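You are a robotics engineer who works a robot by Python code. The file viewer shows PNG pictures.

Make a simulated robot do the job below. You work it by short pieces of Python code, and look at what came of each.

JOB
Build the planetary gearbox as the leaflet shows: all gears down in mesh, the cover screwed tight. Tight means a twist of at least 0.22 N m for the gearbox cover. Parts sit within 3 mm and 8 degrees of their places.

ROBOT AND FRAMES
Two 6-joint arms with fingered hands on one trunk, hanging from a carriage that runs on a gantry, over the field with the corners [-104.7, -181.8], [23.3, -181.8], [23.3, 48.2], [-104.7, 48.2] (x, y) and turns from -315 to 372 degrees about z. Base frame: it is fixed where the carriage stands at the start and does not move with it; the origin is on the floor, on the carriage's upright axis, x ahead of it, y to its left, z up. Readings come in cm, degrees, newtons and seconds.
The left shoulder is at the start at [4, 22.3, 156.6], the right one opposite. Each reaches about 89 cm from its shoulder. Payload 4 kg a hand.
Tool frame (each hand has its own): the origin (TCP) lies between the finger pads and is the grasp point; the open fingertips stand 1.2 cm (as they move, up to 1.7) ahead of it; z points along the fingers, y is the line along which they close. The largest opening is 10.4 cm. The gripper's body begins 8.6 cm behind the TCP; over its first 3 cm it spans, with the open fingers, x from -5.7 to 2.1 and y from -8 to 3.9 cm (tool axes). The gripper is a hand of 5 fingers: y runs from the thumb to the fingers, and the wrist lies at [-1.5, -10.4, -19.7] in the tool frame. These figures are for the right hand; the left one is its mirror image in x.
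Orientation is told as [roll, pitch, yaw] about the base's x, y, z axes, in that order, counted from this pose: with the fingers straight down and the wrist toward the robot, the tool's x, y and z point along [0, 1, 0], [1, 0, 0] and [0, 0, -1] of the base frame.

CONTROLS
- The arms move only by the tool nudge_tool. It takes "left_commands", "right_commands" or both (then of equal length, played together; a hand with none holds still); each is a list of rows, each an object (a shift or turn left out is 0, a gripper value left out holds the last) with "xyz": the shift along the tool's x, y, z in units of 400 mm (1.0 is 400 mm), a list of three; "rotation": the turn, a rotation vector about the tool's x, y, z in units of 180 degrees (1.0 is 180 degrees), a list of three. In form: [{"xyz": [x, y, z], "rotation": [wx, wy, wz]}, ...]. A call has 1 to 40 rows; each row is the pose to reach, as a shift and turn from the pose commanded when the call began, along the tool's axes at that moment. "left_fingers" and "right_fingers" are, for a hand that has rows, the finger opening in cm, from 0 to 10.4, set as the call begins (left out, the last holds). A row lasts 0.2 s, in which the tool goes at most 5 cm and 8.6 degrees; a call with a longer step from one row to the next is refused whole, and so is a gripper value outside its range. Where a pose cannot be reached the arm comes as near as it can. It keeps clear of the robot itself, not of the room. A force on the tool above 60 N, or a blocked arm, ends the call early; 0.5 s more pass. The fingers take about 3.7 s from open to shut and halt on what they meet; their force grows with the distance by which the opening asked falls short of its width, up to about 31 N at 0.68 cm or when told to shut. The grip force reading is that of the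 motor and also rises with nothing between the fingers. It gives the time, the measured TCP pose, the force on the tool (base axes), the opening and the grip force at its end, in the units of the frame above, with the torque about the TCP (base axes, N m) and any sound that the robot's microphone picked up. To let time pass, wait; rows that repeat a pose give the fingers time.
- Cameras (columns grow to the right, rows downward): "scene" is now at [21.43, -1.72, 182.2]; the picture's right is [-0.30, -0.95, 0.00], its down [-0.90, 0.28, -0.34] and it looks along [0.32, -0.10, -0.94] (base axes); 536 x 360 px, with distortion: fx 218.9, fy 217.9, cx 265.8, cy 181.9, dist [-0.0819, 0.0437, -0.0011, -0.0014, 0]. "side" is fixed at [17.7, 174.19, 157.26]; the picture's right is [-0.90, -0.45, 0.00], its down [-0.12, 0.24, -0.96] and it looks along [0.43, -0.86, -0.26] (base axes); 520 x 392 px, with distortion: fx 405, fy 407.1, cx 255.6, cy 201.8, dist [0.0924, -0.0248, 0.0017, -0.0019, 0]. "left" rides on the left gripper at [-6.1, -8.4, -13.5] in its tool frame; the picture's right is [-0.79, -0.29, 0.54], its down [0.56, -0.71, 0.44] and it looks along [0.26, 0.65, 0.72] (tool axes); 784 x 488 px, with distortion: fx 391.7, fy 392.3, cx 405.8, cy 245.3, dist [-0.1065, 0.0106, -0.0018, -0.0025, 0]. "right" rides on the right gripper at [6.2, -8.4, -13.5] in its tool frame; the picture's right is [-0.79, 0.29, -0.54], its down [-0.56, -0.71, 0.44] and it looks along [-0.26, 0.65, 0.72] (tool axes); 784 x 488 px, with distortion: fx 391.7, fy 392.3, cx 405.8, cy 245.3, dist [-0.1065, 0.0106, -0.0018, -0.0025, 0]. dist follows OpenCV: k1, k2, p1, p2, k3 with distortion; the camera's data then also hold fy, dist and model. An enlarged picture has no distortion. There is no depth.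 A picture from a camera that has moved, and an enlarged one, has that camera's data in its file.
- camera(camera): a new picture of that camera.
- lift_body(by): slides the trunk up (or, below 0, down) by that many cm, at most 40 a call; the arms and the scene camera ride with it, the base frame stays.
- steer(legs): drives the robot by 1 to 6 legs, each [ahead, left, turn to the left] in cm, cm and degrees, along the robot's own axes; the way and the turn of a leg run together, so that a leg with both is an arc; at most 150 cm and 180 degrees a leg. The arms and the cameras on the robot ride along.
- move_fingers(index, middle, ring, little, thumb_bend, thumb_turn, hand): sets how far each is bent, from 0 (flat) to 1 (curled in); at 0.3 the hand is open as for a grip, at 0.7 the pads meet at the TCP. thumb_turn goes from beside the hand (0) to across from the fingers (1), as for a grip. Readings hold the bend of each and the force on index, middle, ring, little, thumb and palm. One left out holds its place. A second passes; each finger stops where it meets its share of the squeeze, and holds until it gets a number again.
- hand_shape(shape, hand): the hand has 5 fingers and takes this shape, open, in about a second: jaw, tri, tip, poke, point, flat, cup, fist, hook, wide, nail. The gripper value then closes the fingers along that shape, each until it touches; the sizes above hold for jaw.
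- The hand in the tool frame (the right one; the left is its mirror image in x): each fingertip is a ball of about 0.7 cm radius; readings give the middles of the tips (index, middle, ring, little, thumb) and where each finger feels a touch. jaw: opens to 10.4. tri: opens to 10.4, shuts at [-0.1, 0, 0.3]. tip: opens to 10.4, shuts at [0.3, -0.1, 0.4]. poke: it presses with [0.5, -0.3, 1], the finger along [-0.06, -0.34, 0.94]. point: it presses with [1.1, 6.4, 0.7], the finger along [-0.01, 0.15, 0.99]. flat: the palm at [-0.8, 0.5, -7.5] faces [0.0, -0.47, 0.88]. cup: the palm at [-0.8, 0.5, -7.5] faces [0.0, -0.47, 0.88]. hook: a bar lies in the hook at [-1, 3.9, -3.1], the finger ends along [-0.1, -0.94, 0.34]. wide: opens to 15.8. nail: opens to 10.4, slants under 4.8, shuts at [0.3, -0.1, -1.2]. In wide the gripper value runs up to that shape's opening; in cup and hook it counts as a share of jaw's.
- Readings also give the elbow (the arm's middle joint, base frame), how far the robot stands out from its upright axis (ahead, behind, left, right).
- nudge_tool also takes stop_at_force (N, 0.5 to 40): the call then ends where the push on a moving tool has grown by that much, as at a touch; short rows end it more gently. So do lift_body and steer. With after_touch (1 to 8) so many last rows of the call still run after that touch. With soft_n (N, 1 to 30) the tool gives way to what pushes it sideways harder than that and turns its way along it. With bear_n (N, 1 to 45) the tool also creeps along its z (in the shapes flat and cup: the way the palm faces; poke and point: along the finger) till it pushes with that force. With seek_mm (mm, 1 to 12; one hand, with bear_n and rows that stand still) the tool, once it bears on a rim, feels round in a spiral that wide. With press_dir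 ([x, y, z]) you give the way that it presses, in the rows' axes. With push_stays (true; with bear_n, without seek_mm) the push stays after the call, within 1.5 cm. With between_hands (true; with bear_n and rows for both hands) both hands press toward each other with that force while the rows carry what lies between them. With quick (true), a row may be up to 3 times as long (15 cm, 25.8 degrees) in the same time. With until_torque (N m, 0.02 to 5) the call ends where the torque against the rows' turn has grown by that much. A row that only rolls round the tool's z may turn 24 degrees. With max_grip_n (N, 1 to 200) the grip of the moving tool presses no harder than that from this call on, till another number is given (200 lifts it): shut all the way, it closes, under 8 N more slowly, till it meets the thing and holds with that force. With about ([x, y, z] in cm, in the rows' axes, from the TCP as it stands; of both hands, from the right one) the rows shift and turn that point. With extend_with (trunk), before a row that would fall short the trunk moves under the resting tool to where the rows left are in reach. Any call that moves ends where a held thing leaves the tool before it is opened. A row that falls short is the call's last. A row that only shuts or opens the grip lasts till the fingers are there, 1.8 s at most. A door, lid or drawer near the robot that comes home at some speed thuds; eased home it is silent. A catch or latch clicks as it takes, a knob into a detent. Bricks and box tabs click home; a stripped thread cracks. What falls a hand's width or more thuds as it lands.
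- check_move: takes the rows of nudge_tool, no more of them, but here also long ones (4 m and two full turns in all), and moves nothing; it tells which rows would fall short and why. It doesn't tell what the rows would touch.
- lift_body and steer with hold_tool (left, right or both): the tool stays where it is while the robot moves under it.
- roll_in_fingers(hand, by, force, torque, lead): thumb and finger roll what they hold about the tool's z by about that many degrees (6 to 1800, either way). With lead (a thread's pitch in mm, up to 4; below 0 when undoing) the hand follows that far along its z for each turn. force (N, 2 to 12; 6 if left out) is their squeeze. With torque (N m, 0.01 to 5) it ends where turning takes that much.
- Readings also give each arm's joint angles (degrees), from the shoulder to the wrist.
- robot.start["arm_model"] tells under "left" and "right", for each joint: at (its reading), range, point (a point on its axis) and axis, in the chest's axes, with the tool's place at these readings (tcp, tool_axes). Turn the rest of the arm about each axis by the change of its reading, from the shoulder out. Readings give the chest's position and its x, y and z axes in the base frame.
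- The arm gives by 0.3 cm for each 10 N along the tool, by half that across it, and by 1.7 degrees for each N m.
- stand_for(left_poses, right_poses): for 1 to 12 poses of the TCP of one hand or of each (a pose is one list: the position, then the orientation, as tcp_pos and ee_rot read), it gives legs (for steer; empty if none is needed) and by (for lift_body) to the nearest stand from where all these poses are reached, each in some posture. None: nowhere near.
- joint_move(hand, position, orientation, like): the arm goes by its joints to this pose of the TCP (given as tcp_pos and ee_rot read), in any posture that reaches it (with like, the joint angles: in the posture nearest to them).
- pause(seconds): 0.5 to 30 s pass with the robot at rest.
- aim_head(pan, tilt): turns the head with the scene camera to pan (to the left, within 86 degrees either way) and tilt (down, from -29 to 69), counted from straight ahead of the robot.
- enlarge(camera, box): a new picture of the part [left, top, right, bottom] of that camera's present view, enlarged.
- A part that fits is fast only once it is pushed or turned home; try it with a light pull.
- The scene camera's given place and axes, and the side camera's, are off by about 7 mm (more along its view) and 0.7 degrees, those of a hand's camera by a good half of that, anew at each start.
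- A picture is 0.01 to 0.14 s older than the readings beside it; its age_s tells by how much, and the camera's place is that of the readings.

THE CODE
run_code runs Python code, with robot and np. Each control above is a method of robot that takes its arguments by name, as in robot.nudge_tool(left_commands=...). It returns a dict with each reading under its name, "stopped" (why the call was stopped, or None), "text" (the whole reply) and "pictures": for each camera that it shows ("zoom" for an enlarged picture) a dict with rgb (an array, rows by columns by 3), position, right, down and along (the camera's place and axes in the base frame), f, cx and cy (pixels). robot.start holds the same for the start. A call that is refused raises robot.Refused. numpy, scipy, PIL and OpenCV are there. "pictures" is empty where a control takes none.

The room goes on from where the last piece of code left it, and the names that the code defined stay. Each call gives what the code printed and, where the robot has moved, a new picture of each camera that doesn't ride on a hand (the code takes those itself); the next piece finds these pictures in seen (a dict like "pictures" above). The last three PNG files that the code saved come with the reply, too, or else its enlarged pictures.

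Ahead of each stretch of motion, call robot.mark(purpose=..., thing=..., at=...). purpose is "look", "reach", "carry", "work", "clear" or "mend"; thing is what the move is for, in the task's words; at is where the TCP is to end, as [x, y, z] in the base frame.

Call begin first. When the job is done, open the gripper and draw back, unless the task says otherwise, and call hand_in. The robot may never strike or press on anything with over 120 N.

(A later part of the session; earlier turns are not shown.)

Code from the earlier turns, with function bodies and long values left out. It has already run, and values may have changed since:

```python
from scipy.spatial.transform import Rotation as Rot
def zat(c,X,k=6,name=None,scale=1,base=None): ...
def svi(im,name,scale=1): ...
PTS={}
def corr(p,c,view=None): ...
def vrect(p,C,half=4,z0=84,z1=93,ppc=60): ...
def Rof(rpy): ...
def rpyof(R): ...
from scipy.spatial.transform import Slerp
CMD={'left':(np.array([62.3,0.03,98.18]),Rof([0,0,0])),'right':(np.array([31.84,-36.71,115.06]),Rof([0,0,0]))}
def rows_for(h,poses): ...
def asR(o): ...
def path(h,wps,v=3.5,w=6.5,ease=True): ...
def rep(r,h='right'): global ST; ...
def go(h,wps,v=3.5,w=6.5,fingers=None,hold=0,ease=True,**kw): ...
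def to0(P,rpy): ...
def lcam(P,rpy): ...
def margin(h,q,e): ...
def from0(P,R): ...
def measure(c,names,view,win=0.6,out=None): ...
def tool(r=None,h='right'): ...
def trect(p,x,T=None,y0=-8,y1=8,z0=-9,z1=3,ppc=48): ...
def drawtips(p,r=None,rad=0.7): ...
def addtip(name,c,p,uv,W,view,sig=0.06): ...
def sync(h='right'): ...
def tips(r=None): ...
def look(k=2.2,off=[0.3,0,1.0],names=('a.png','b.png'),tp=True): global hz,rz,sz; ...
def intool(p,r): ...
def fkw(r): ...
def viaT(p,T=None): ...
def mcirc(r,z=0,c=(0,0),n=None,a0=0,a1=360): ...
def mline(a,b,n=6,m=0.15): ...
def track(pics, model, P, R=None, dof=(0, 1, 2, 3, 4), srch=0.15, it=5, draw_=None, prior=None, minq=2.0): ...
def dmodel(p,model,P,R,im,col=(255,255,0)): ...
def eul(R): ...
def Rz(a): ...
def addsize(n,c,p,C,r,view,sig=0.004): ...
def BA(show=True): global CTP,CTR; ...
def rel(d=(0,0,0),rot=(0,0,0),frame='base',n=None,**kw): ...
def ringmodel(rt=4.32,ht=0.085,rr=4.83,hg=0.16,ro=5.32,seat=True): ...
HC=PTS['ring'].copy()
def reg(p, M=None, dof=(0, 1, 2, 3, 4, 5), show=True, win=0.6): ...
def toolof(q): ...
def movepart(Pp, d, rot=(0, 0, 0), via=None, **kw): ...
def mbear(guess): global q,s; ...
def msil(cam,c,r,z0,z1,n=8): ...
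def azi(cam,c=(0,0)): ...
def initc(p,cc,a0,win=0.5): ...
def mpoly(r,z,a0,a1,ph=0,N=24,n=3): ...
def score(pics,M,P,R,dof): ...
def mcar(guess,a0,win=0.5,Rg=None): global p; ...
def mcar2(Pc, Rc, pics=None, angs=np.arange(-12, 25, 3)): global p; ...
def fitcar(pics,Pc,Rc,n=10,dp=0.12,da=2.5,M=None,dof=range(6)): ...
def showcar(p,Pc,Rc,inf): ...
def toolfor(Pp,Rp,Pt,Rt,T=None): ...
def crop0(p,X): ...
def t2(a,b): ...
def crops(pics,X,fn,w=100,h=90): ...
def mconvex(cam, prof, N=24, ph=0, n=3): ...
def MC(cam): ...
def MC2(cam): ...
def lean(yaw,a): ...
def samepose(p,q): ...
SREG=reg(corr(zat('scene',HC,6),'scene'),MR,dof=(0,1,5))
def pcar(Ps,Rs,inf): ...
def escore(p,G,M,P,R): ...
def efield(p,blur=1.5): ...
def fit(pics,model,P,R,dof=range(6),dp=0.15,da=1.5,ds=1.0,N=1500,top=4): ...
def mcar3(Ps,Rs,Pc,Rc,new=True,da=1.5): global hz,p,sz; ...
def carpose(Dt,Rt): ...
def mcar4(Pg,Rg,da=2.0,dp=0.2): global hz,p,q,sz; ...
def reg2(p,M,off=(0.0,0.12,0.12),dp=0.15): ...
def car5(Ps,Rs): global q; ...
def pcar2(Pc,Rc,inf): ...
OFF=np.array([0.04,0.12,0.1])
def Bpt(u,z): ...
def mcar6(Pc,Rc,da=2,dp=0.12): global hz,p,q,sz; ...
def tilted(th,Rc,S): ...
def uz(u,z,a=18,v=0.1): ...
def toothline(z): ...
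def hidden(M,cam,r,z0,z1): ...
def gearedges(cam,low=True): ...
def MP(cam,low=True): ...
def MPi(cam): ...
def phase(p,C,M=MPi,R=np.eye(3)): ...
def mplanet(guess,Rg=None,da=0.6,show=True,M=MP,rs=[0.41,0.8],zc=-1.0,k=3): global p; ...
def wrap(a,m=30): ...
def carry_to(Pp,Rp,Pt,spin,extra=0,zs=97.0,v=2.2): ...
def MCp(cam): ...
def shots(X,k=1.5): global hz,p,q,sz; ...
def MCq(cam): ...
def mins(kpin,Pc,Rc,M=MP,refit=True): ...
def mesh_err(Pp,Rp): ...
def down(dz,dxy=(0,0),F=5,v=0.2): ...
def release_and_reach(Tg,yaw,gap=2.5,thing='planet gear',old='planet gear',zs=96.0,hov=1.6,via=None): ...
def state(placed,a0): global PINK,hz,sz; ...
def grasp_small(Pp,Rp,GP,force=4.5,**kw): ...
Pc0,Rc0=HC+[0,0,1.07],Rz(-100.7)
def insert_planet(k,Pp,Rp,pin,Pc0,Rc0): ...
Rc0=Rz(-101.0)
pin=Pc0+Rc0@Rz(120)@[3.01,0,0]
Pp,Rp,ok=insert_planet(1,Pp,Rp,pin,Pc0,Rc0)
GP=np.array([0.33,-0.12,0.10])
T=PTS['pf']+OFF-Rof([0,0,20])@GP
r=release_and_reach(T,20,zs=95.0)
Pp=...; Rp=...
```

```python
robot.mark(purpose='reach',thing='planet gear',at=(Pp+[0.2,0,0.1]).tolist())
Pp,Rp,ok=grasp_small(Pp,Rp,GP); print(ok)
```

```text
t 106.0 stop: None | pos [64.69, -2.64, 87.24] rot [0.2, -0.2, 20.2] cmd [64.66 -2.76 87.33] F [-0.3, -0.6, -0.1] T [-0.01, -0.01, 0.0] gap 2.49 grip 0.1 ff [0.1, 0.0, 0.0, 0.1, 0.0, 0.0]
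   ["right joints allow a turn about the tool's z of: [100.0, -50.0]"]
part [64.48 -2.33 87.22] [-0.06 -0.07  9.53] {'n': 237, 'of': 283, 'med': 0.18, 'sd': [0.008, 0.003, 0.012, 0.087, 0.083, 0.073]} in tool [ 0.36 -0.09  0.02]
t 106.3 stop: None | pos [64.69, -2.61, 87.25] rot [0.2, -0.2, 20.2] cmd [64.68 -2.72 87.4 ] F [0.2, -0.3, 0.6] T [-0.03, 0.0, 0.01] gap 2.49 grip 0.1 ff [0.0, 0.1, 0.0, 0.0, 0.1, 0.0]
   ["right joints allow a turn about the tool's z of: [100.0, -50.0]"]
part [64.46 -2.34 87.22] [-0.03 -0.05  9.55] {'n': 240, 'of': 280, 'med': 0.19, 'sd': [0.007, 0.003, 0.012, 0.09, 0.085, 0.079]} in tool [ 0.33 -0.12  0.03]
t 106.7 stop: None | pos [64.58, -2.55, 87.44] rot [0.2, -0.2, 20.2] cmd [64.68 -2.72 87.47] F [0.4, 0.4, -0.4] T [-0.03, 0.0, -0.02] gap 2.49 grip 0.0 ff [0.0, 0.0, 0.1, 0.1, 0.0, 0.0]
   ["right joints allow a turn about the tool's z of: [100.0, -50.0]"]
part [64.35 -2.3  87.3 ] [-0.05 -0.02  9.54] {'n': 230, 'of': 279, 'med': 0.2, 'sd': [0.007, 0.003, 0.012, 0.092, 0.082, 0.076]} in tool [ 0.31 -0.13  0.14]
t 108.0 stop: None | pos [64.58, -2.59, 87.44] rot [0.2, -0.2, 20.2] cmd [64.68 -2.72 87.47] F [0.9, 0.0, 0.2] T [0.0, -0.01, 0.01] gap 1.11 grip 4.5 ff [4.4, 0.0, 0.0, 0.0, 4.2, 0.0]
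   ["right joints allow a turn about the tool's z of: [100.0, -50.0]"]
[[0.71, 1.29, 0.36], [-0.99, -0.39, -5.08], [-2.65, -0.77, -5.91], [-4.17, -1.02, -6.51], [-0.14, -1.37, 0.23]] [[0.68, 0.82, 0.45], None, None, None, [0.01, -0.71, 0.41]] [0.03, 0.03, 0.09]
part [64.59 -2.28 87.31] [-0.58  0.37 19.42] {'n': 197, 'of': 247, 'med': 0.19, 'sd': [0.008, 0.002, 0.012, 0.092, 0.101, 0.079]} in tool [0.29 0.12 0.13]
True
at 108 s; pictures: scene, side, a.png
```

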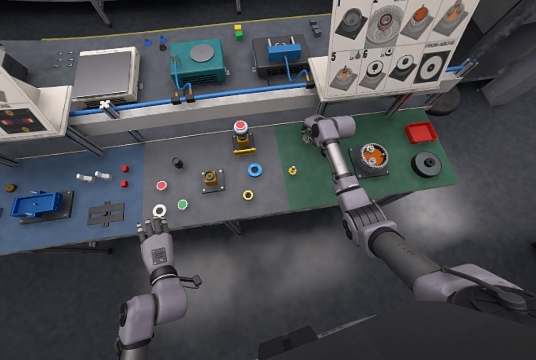

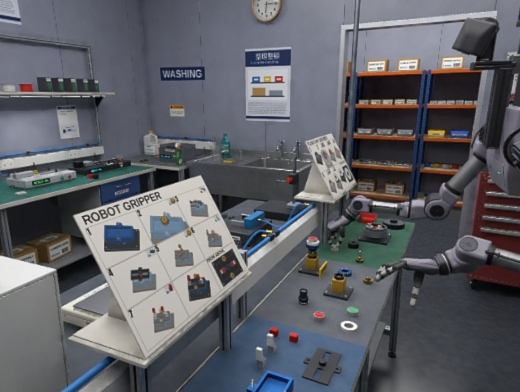

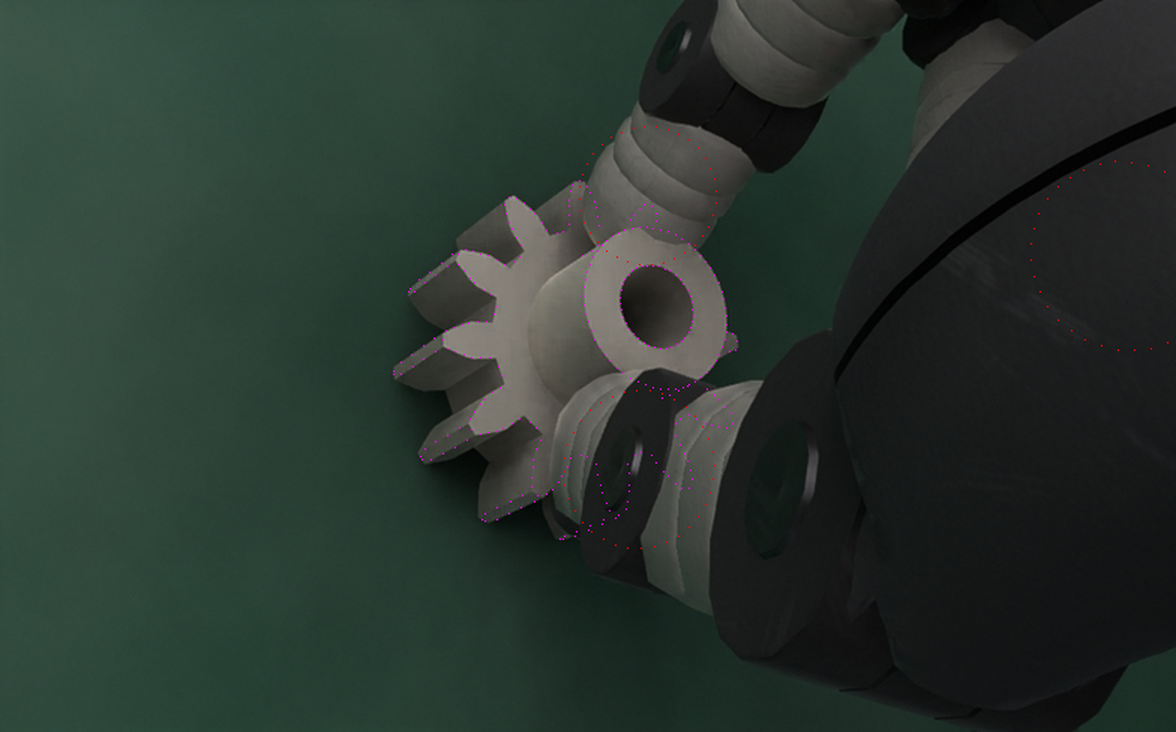

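```python
Pc0,Rc0=HC+[0,0,1.07],Rz(-100.5); al=-100.5; PIN=HC+Rz(al)@[3.01,0,1.07]
robot.mark(purpose='carry',thing='planet gear',at=(PIN+[0,0,0.3]).tolist())
rel([0,0,1.0],v=0.5); Pp,Rp=mplanet(Pp+[0,0,1],None,2.5)
if np.degrees(np.arccos(Rp[2,2]))<12 and Pp[2]>87.9:
    Rt=Rz(eul(Rp)[2]+wrap(-2*al-eul(Rp)[2])); T,RT=toolfor(Pp,Rp,PIN+[0,0,2.95]+OFF,Rt)
    P0,R0_=CMD['right']; sl=Slerp([0,1],Rot.from_matrix([R0_,RT])); print(T,rpyof(RT))
    go('right',[(P0+[-1.0,-1.0,3.2],sl(0.05).as_matrix()),(np.array([59.5,-10,95.5]),sl(0.4).as_matrix()),(T*[1,1,0]+[1.6,3.0,97.0],RT),(T+[0.2,0.3,1.0],RT),(T,RT)],v=2.6)
    PINK=[]; _,_,Pp,Rp,pin,al=mins(0,Pc0,Rc0,refit=False)
```

```text
t 108.8 stop: None | pos [64.67, -2.71, 88.41] rot [0.2, -0.3, 20.2] cmd [64.68 -2.72 88.47] F [-0.3, 0.4, 0.9] T [-0.02, 0.0, 0.01] gap 1.08 grip 4.4 ff [4.1, 0.0, 0.1, 0.0, 4.2, 0.0]
   ["right joints allow a turn about the tool's z of: [110.0, -50.0]"]
part [64.69 -2.39 88.28] [-0.46  0.53 20.11] {'n': 198, 'of': 247, 'med': 0.17, 'sd': [0.008, 0.002, 0.012, 0.092, 0.098, 0.081]} in tool [0.29 0.12 0.13]
[ 50.29 -28.99  95.68] [ 0.45 -0.96 21.09]
t 112.1 stop: None | pos [50.3, -28.98, 95.57] rot [0.5, -1.2, 21.1] cmd [ 50.29 -28.99  95.68] F [-1.0, -0.4, 0.4] T [-0.02, 0.0, 0.04] gap 1.17 grip 4.2 ff [4.3, 0.0, 0.0, 0.0, 4.3, 0.0]
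   ["right joints allow a turn about the tool's z of: [150.0, -100.0]"]
  ring [0.06 0.13 0.01] [-0.14  0.02  0.02] {'n': 307, 'of': 382, 'med': 0.32, 'sd': [0.006, 0.003, 0.012, 0.123, 0.094, 0.051]}
hand only: bottom-pin [-0.04  0.06  0.52] [ 0.53  0.37 19.03] {'n': 196, 'of': 253, 'med': 0.2, 'sd': [0.008, 0.002, 0.012, 0.096, 0.115, 0.094]} in tool [0.34 0.13 0.14]
all: bottom-pin [-0.02  0.05  0.5 ] [ 0.49  0.23 18.98] 527 top [-0.56 -2.93  3.97] alpha -100.5 phase err -2.0
at 112 s; pictures: scene, side, a.png, c.png
```

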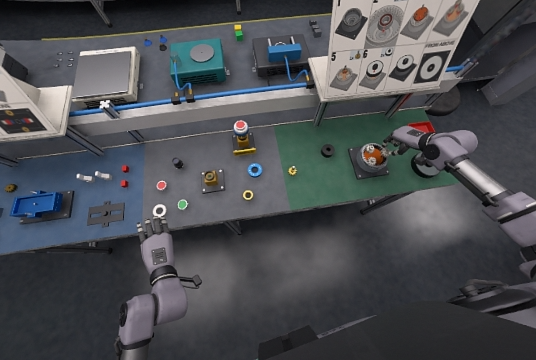

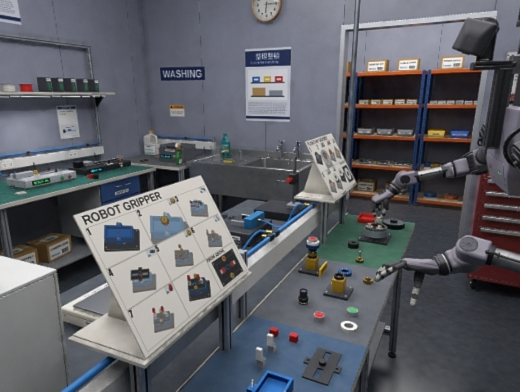

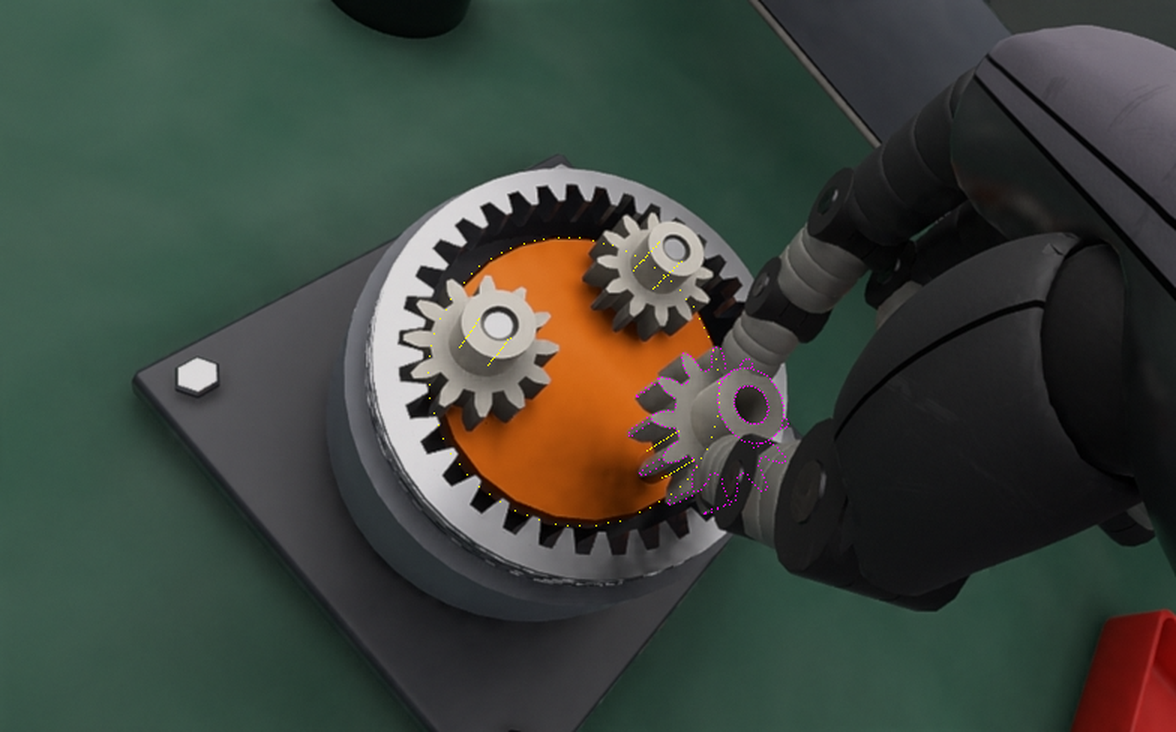

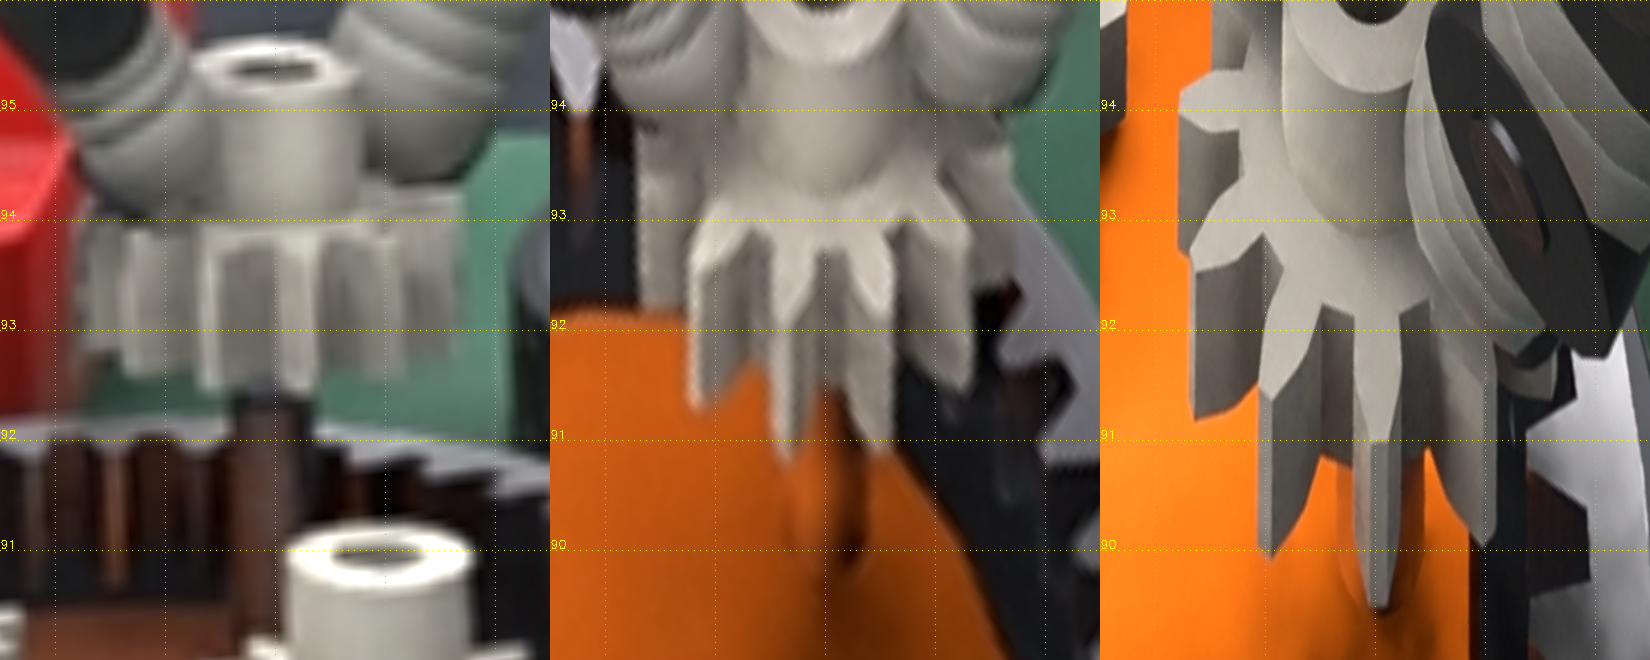

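```python
Pp,Rp,ok=insert_planet(0,Pp,Rp,pin,Pc0,Rc0); print(ok)
```

```text
t 112.5 stop: None | pos [50.3, -28.95, 95.29] rot [0.2, -1.0, 23.2] cmd [ 50.3  -29.02  95.32] F [0.6, -0.4, -0.3] T [-0.02, -0.02, 0.04] gap 1.17 grip 4.4 ff [4.1, 0.0, 0.1, 0.1, 4.3, 0.0]
   ["right joints allow a turn about the tool's z of: [160.0, -90.0]"]
  ring [0.04 0.05 0.05] [0.03 0.04 0.09] {'n': 306, 'of': 378, 'med': 0.34, 'sd': [0.007, 0.004, 0.014, 0.116, 0.101, 0.051]}
hand only: bottom-pin [-0.05  0.16  0.21] [-0.02  0.49 20.63] {'n': 193, 'of': 248, 'med': 0.22, 'sd': [0.009, 0.002, 0.013, 0.106, 0.13, 0.101]} in tool [0.35 0.12 0.14]
all: bottom-pin [-0.05  0.16  0.23] [-0.15  0.34 20.46] 510 top [-0.59 -2.8   3.7 ] alpha -100.5 phase err -0.5
t 113.2 stop: None | pos [50.35, -29.2, 95.23] rot [0.2, -0.9, 23.2] cmd [ 50.35 -29.14  95.23] F [-0.2, -0.2, 0.4] T [-0.01, -0.03, -0.01] gap 1.17 grip 4.6 ff [4.2, 0.0, 0.0, 0.0, 4.3, 0.0]
   ["right joints allow a turn about the tool's z of: [160.0, -90.0]"]
  ring [0.08 0.02 0.16] [0.06 0.12 0.13] {'n': 306, 'of': 381, 'med': 0.34, 'sd': [0.007, 0.004, 0.012, 0.115, 0.093, 0.052]}
hand only: bottom-pin [-0.05 -0.06  0.03] [-0.07  0.52 20.6 ] {'n': 193, 'of': 250, 'med': 0.2, 'sd': [0.009, 0.002, 0.013, 0.105, 0.125, 0.1]} in tool [0.35 0.12 0.14]
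all: bottom-pin [-0.03 -0.06  0.01] [-0.12  0.29 20.56] 510 top [-0.56 -3.02  3.48] alpha -100.5 phase err -0.4
t 113.7 stop: None | pos [50.38, -29.11, 95.09] rot [0.2, -0.9, 23.2] cmd [ 50.37 -29.09  95.23] F [0.6, 0.3, -0.2] T [-0.01, 0.01, 0.01] gap 0.94 grip 5.1 ff [4.2, 0.0, 0.1, 0.1, 4.3, 0.0]
   ["right joints allow a turn about the tool's z of: [160.0, -90.0]"]
  ring [-0.01  0.11  0.02] [0.11 0.19 0.14] {'n': 309, 'of': 381, 'med': 0.32, 'sd': [0.006, 0.003, 0.012, 0.111, 0.093, 0.048]}
hand only: bottom-pin [ 0.06 -0.12  0.01] [ 0.84  0.17 24.42] {'n': 197, 'of': 246, 'med': 0.21, 'sd': [0.009, 0.002, 0.013, 0.109, 0.121, 0.102]} in tool [0.26 0.06 0.16]
all: bottom-pin [ 0.06 -0.12  0.02] [ 0.79  0.11 24.38] 524 top [-0.48 -3.11  3.49] alpha -100.5 phase err 3.4
t 114.3 stop: None | pos [50.39, -29.04, 95.2] rot [0.2, -0.9, 23.1] cmd [ 50.32 -29.    95.23] F [-0.5, 0.0, 0.0] T [-0.03, -0.01, 0.02] gap 0.98 grip 5.1 ff [4.7, 0.1, 0.1, 0.1, 4.6, 0.0]
   ["right joints allow a turn about the tool's z of: [160.0, -90.0]"]
  ring [0.1  0.05 0.15] [0.06 0.15 0.05] {'n': 309, 'of': 385, 'med': 0.34, 'sd': [0.006, 0.003, 0.012, 0.113, 0.095, 0.049]}
hand only: bottom-pin [-0.01  0.01  0.  ] [ 0.49  0.22 24.29] {'n': 192, 'of': 240, 'med': 0.19, 'sd': [0.009, 0.002, 0.013, 0.11, 0.122, 0.109]} in tool [0.28 0.08 0.15]
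all: bottom-pin [ 0.    0.01 -0.01] [ 0.46  0.09 24.29] 518 top [-0.54 -2.97  3.46] alpha -100.5 phase err 3.3
not aligned
False
at 114 s; pictures: scene, side, a.png, c.png
```

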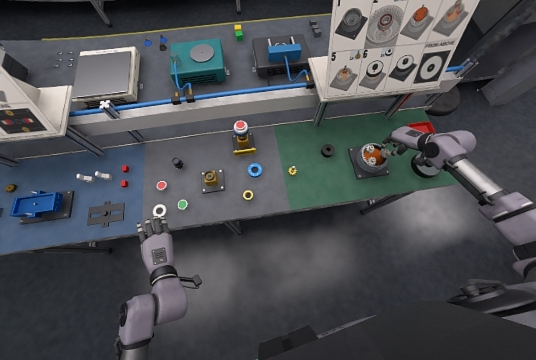

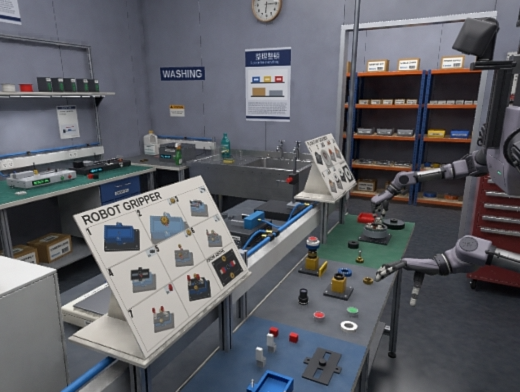

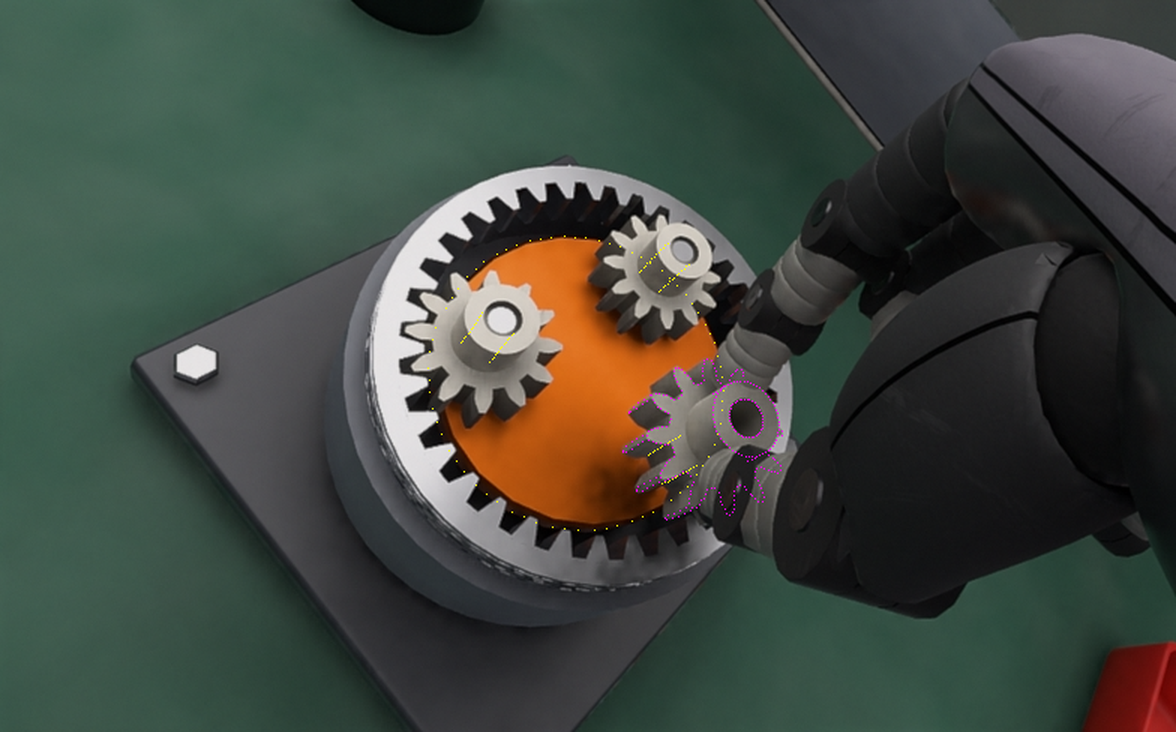

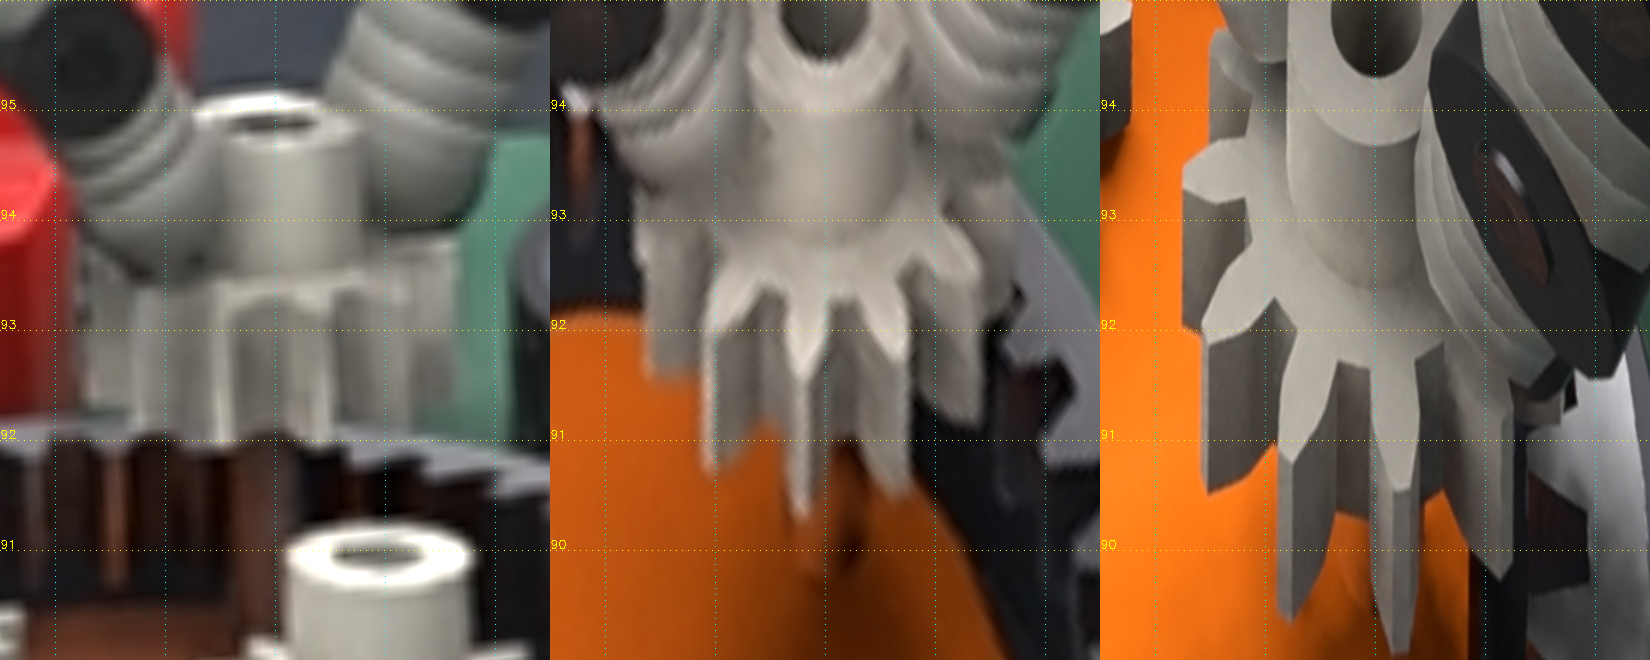

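```python
Pp,Rp,ok=insert_planet(0,Pp,Rp,pin,Pc0,Rc0); print(ok)
```

```text
t 115.2 stop: None | pos [50.39, -29.19, 94.79] rot [0.2, -0.9, 23.1] cmd [ 50.32 -29.    94.85] F [-0.2, -0.3, -0.7] T [-0.01, 0.03, 0.02] gap 0.98 grip 3.8 ff [4.5, 0.1, 0.0, 0.1, 4.9, 0.1]
   ["right joints allow a turn about the tool's z of: [160.0, -90.0]"]
  ring [ 0.12 -0.1   0.11] [0.03 0.12 0.03] {'n': 302, 'of': 379, 'med': 0.33, 'sd': [0.006, 0.003, 0.011, 0.104, 0.096, 0.05]}
hand only: bottom-pin [-0.03 -0.02 -0.36] [-0.1  -0.11 23.91] {'n': 201, 'of': 246, 'med': 0.19, 'sd': [0.009, 0.002, 0.013, 0.112, 0.109, 0.103]} in tool [0.28 0.08 0.15]
all: bottom-pin [-0.   -0.02 -0.39] [-0.06 -0.23 23.93] 533 top [-0.56 -2.98  3.08] alpha -100.5 phase err 2.9
own alpha -100.5 radius 3.03 mesh err 2.9 bottom z 0.68
t 116.1 stop: None | pos [50.27, -29.07, 94.21] rot [0.0, -1.2, 20.4] cmd [ 50.3  -29.01  94.31] F [0.2, -0.3, -0.9] T [-0.01, 0.01, 0.03] gap 0.99 grip 4.2 ff [4.7, 0.0, 0.0, 0.1, 5.0, 0.1]
   ["right joints allow a turn about the tool's z of: [160.0, -90.0]"]
  ring [0.05 0.05 0.03] [0.03 0.06 0.1 ] {'n': 322, 'of': 383, 'med': 0.33, 'sd': [0.006, 0.003, 0.011, 0.101, 0.083, 0.048]}
hand only: bottom-pin [-0.04 -0.03 -0.85] [-0.8  -0.94 18.65] {'n': 192, 'of': 247, 'med': 0.22, 'sd': [0.009, 0.003, 0.014, 0.1, 0.118, 0.097]} in tool [0.33 0.08 0.14]
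all: bottom-pin [-0.02 -0.03 -0.88] [-0.74 -1.07 18.72] 550 top [-0.61 -2.96  2.59] alpha -100.5 phase err -2.3
own alpha -100.8 radius 3.04 mesh err -2.9 bottom z 0.19
phase
False
at 116 s; pictures: scene, side, a.png, c.png
```

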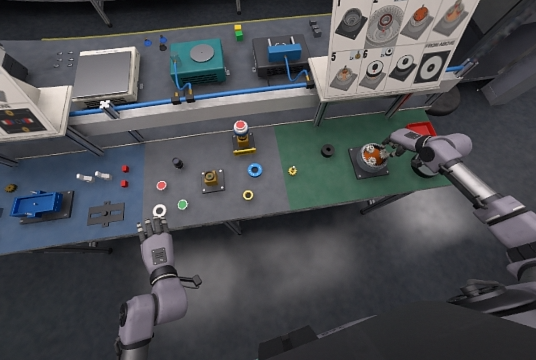

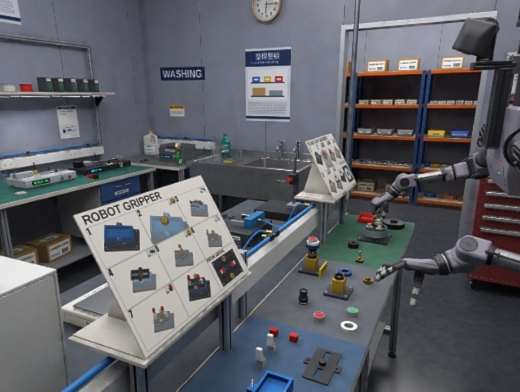

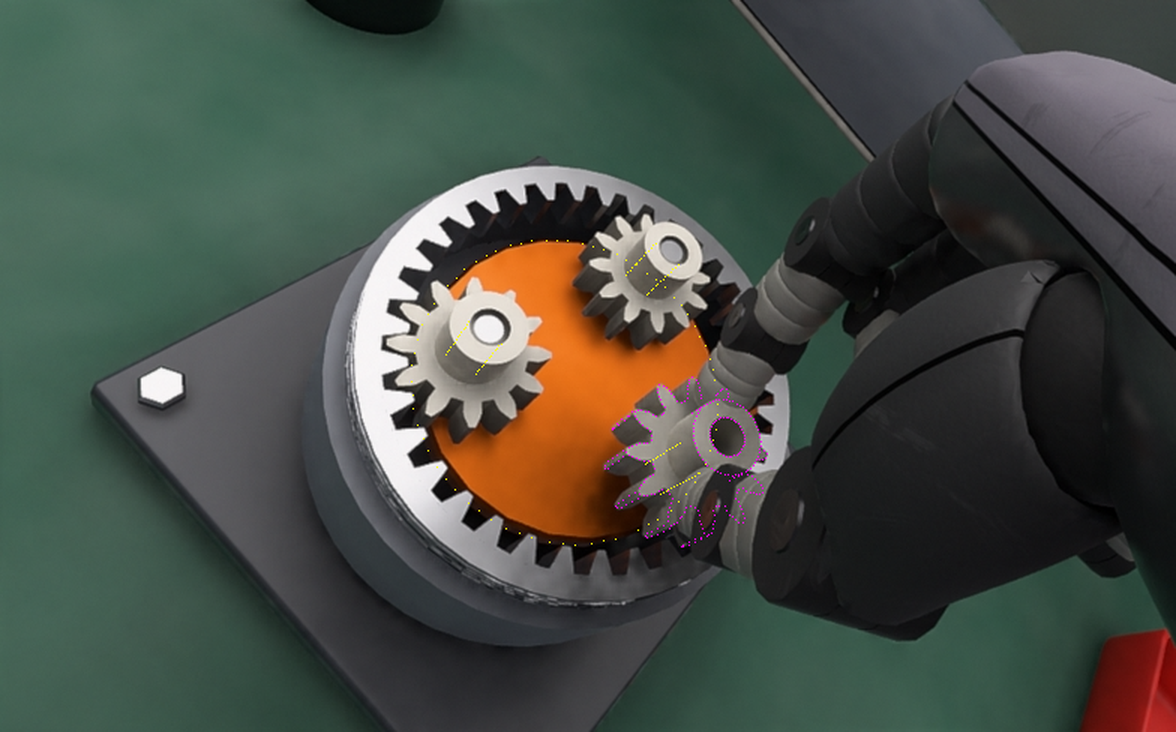

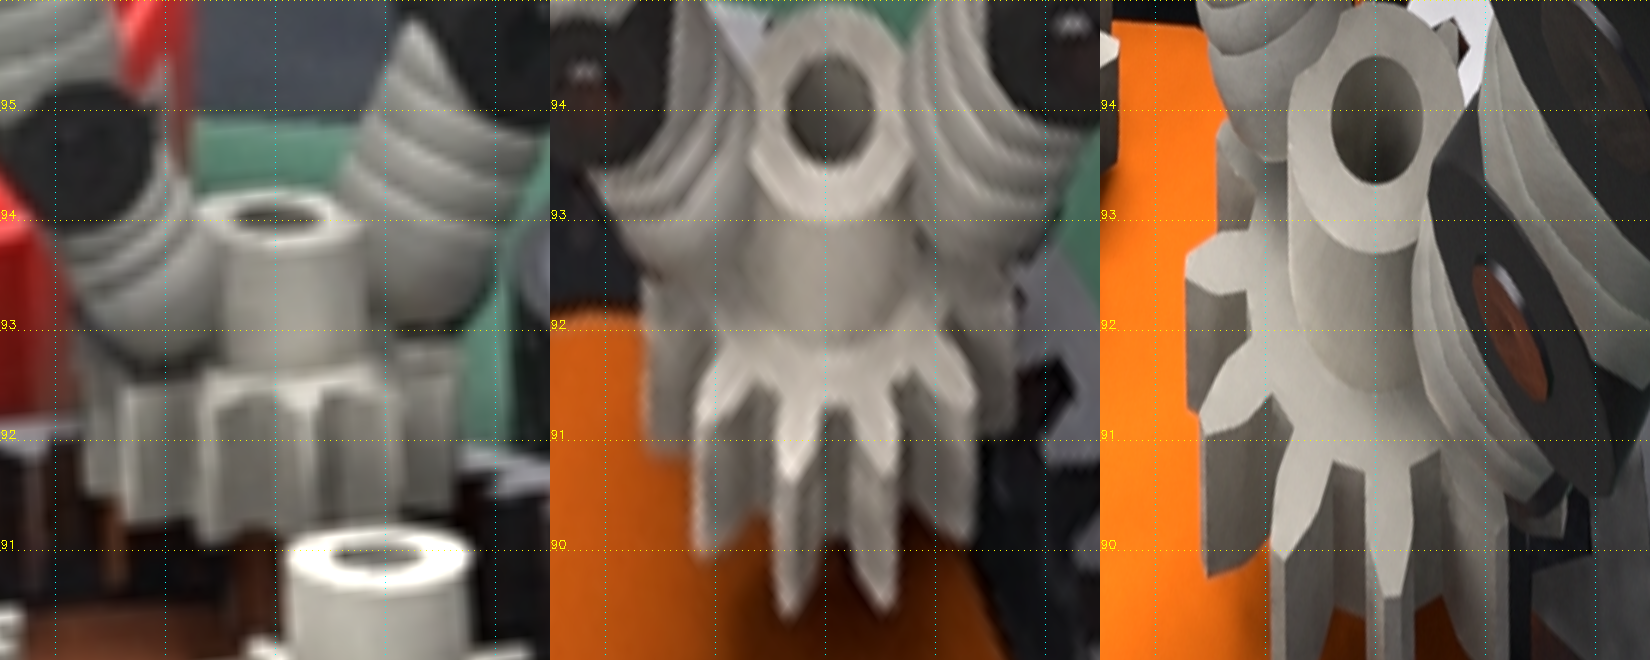

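```python
movepart(Pp,[0.04,-0.02,-0.05],[0,0,2.0],v=0.25)
_,_,Pp,Rp,pin,al=mins(0,Pc0,Rc0,refit=False); a,ph=mesh_err(Pp,Rp)
if abs(ph)<2.3:
    n=Rp[:,2]*1.0; down(Pp[2]-2.4-HC[2]+1.36,(-n[0],-n[1]))
    _,_,Pp,Rp,pin,al=mins(0,Pc0,Rz(a),refit=False); a,ph=mesh_err(Pp,Rp)
```

```text
t 116.8 stop: None | pos [50.4, -29.09, 94.27] rot [0.0, -1.2, 22.3] cmd [ 50.35 -29.03  94.26] F [0.1, -0.8, 0.7] T [-0.03, 0.02, -0.01] gap 0.99 grip 4.3 ff [4.7, 0.0, 0.1, 0.0, 4.9, 0.0]
   ["right joints allow a turn about the tool's z of: [170.0, -90.0]"]
  ring [0.09 0.03 0.13] [0.07 0.17 0.13] {'n': 322, 'of': 384, 'med': 0.33, 'sd': [0.006, 0.003, 0.01, 0.097, 0.082, 0.045]}
hand only: bottom-pin [-0.01  0.01 -0.9 ] [ 0.15 -0.12 20.73] {'n': 203, 'of': 249, 'med': 0.22, 'sd': [0.009, 0.002, 0.013, 0.097, 0.105, 0.093]} in tool [0.33 0.08 0.14]
all: bottom-pin [ 0.02  0.   -0.94] [ 0.1  -0.12 20.66] 521 top [-0.54 -2.96  2.53] alpha -100.5 phase err -0.3
own alpha -100.2 radius 3.0 mesh err 0.2 bottom z 0.13
t 118.7 stop: None | pos [50.38, -29.02, 92.73] rot [-0.1, -1.2, 22.3] cmd [ 50.35 -29.02  92.77] F [1.2, -1.4, 1.3] T [0.03, 0.01, -0.03] gap 1.0 grip 4.4 ff [5.0, 0.1, 0.0, 0.1, 7.4, 0.0]
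   ["right joints allow a turn about the tool's z of: [200.0, -80.0]"]
  ring [ 0.07  0.06 -0.01] [0.01 0.19 0.08] {'n': 316, 'of': 379, 'med': 0.33, 'sd': [0.006, 0.003, 0.01, 0.087, 0.078, 0.042]}
hand only: bottom-pin [ 0.01  0.04 -2.3 ] [-0.   -0.17 20.51] {'n': 193, 'of': 245, 'med': 0.22, 'sd': [0.008, 0.002, 0.012, 0.097, 0.112, 0.087]} in tool [0.32 0.09 0.14]
all: bottom-pin [ 0.02  0.04 -2.32] [ 0.   -0.27 20.52] 503 top [-0.52 -2.92  1.15] alpha -100.2 phase err 0.1
own alpha -99.9 radius 2.97 mesh err 0.6 bottom z -1.25
at 119 s; pictures: scene, side, a.png, c.png
```

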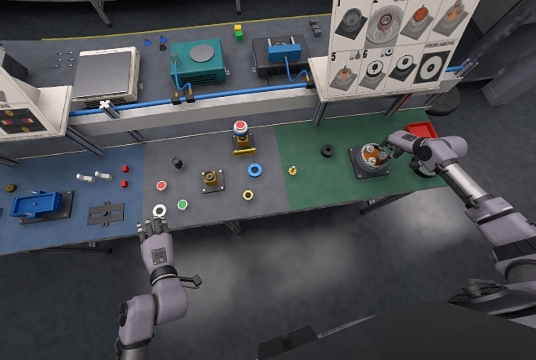

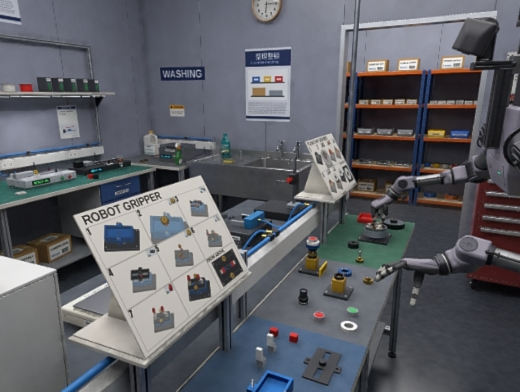

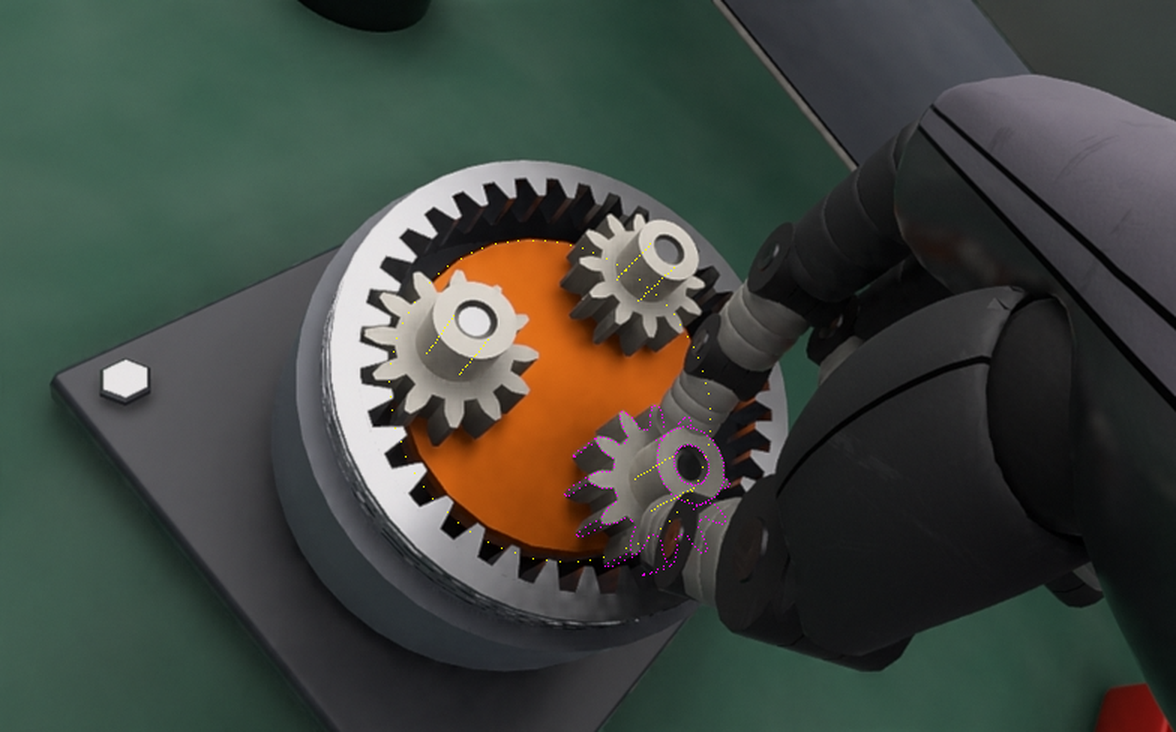

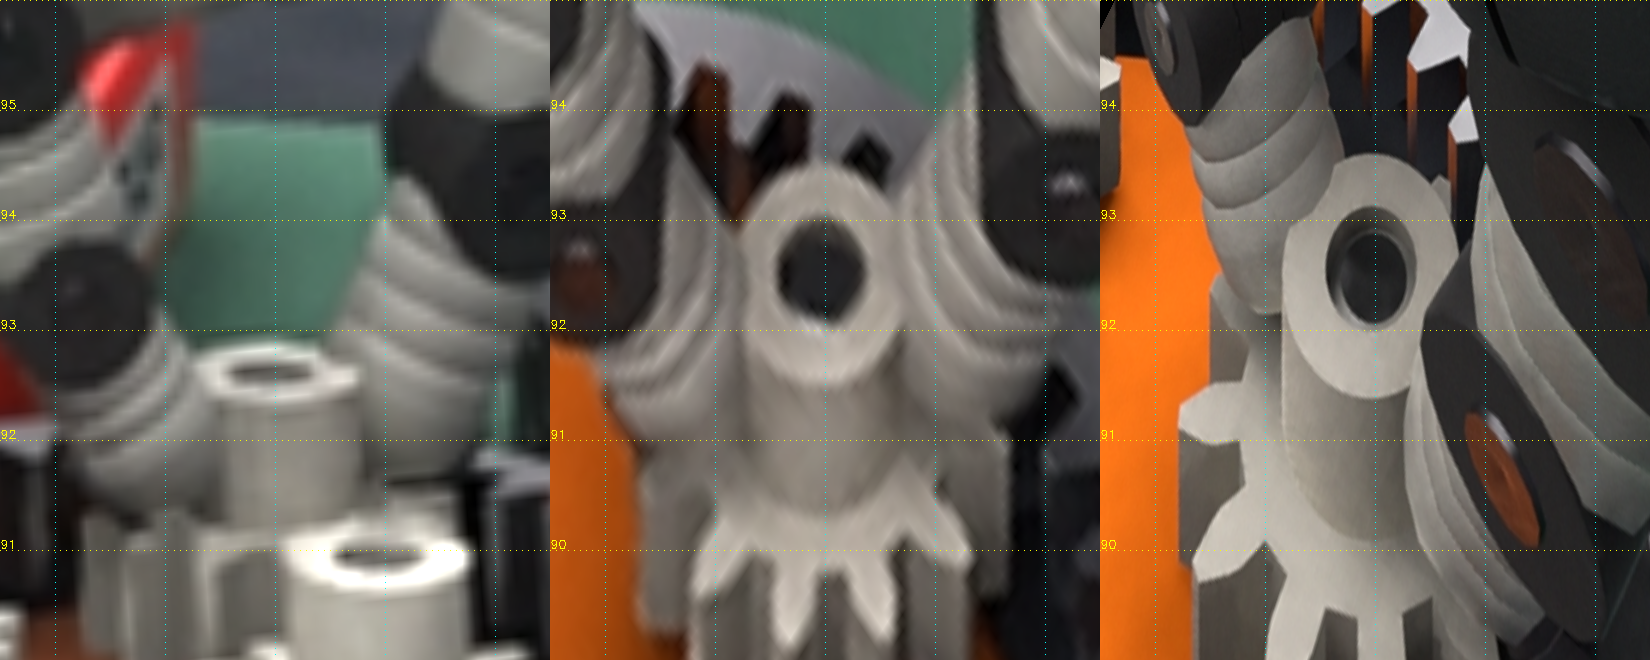

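```python
z1=robot.enlarge(camera='scene',box=[315,0,475,105])['pictures']['zoom']
svi(z1['rgb'],'a.png',2.5)
S=np.array(PTS['sun'])
s1=samepose(zat('scene',S+[0,0,-2.5],6),SREG); s2=corr(zat('side',S+[0,0,-2.5],6),'side')
svi(np.hstack([vrect(s2,S,2.5,84,91,110),vrect(s1,S,2.5,84,91,110)]),'b.png')
```

```text
at 119 s; pictures: a.png, b.png
```

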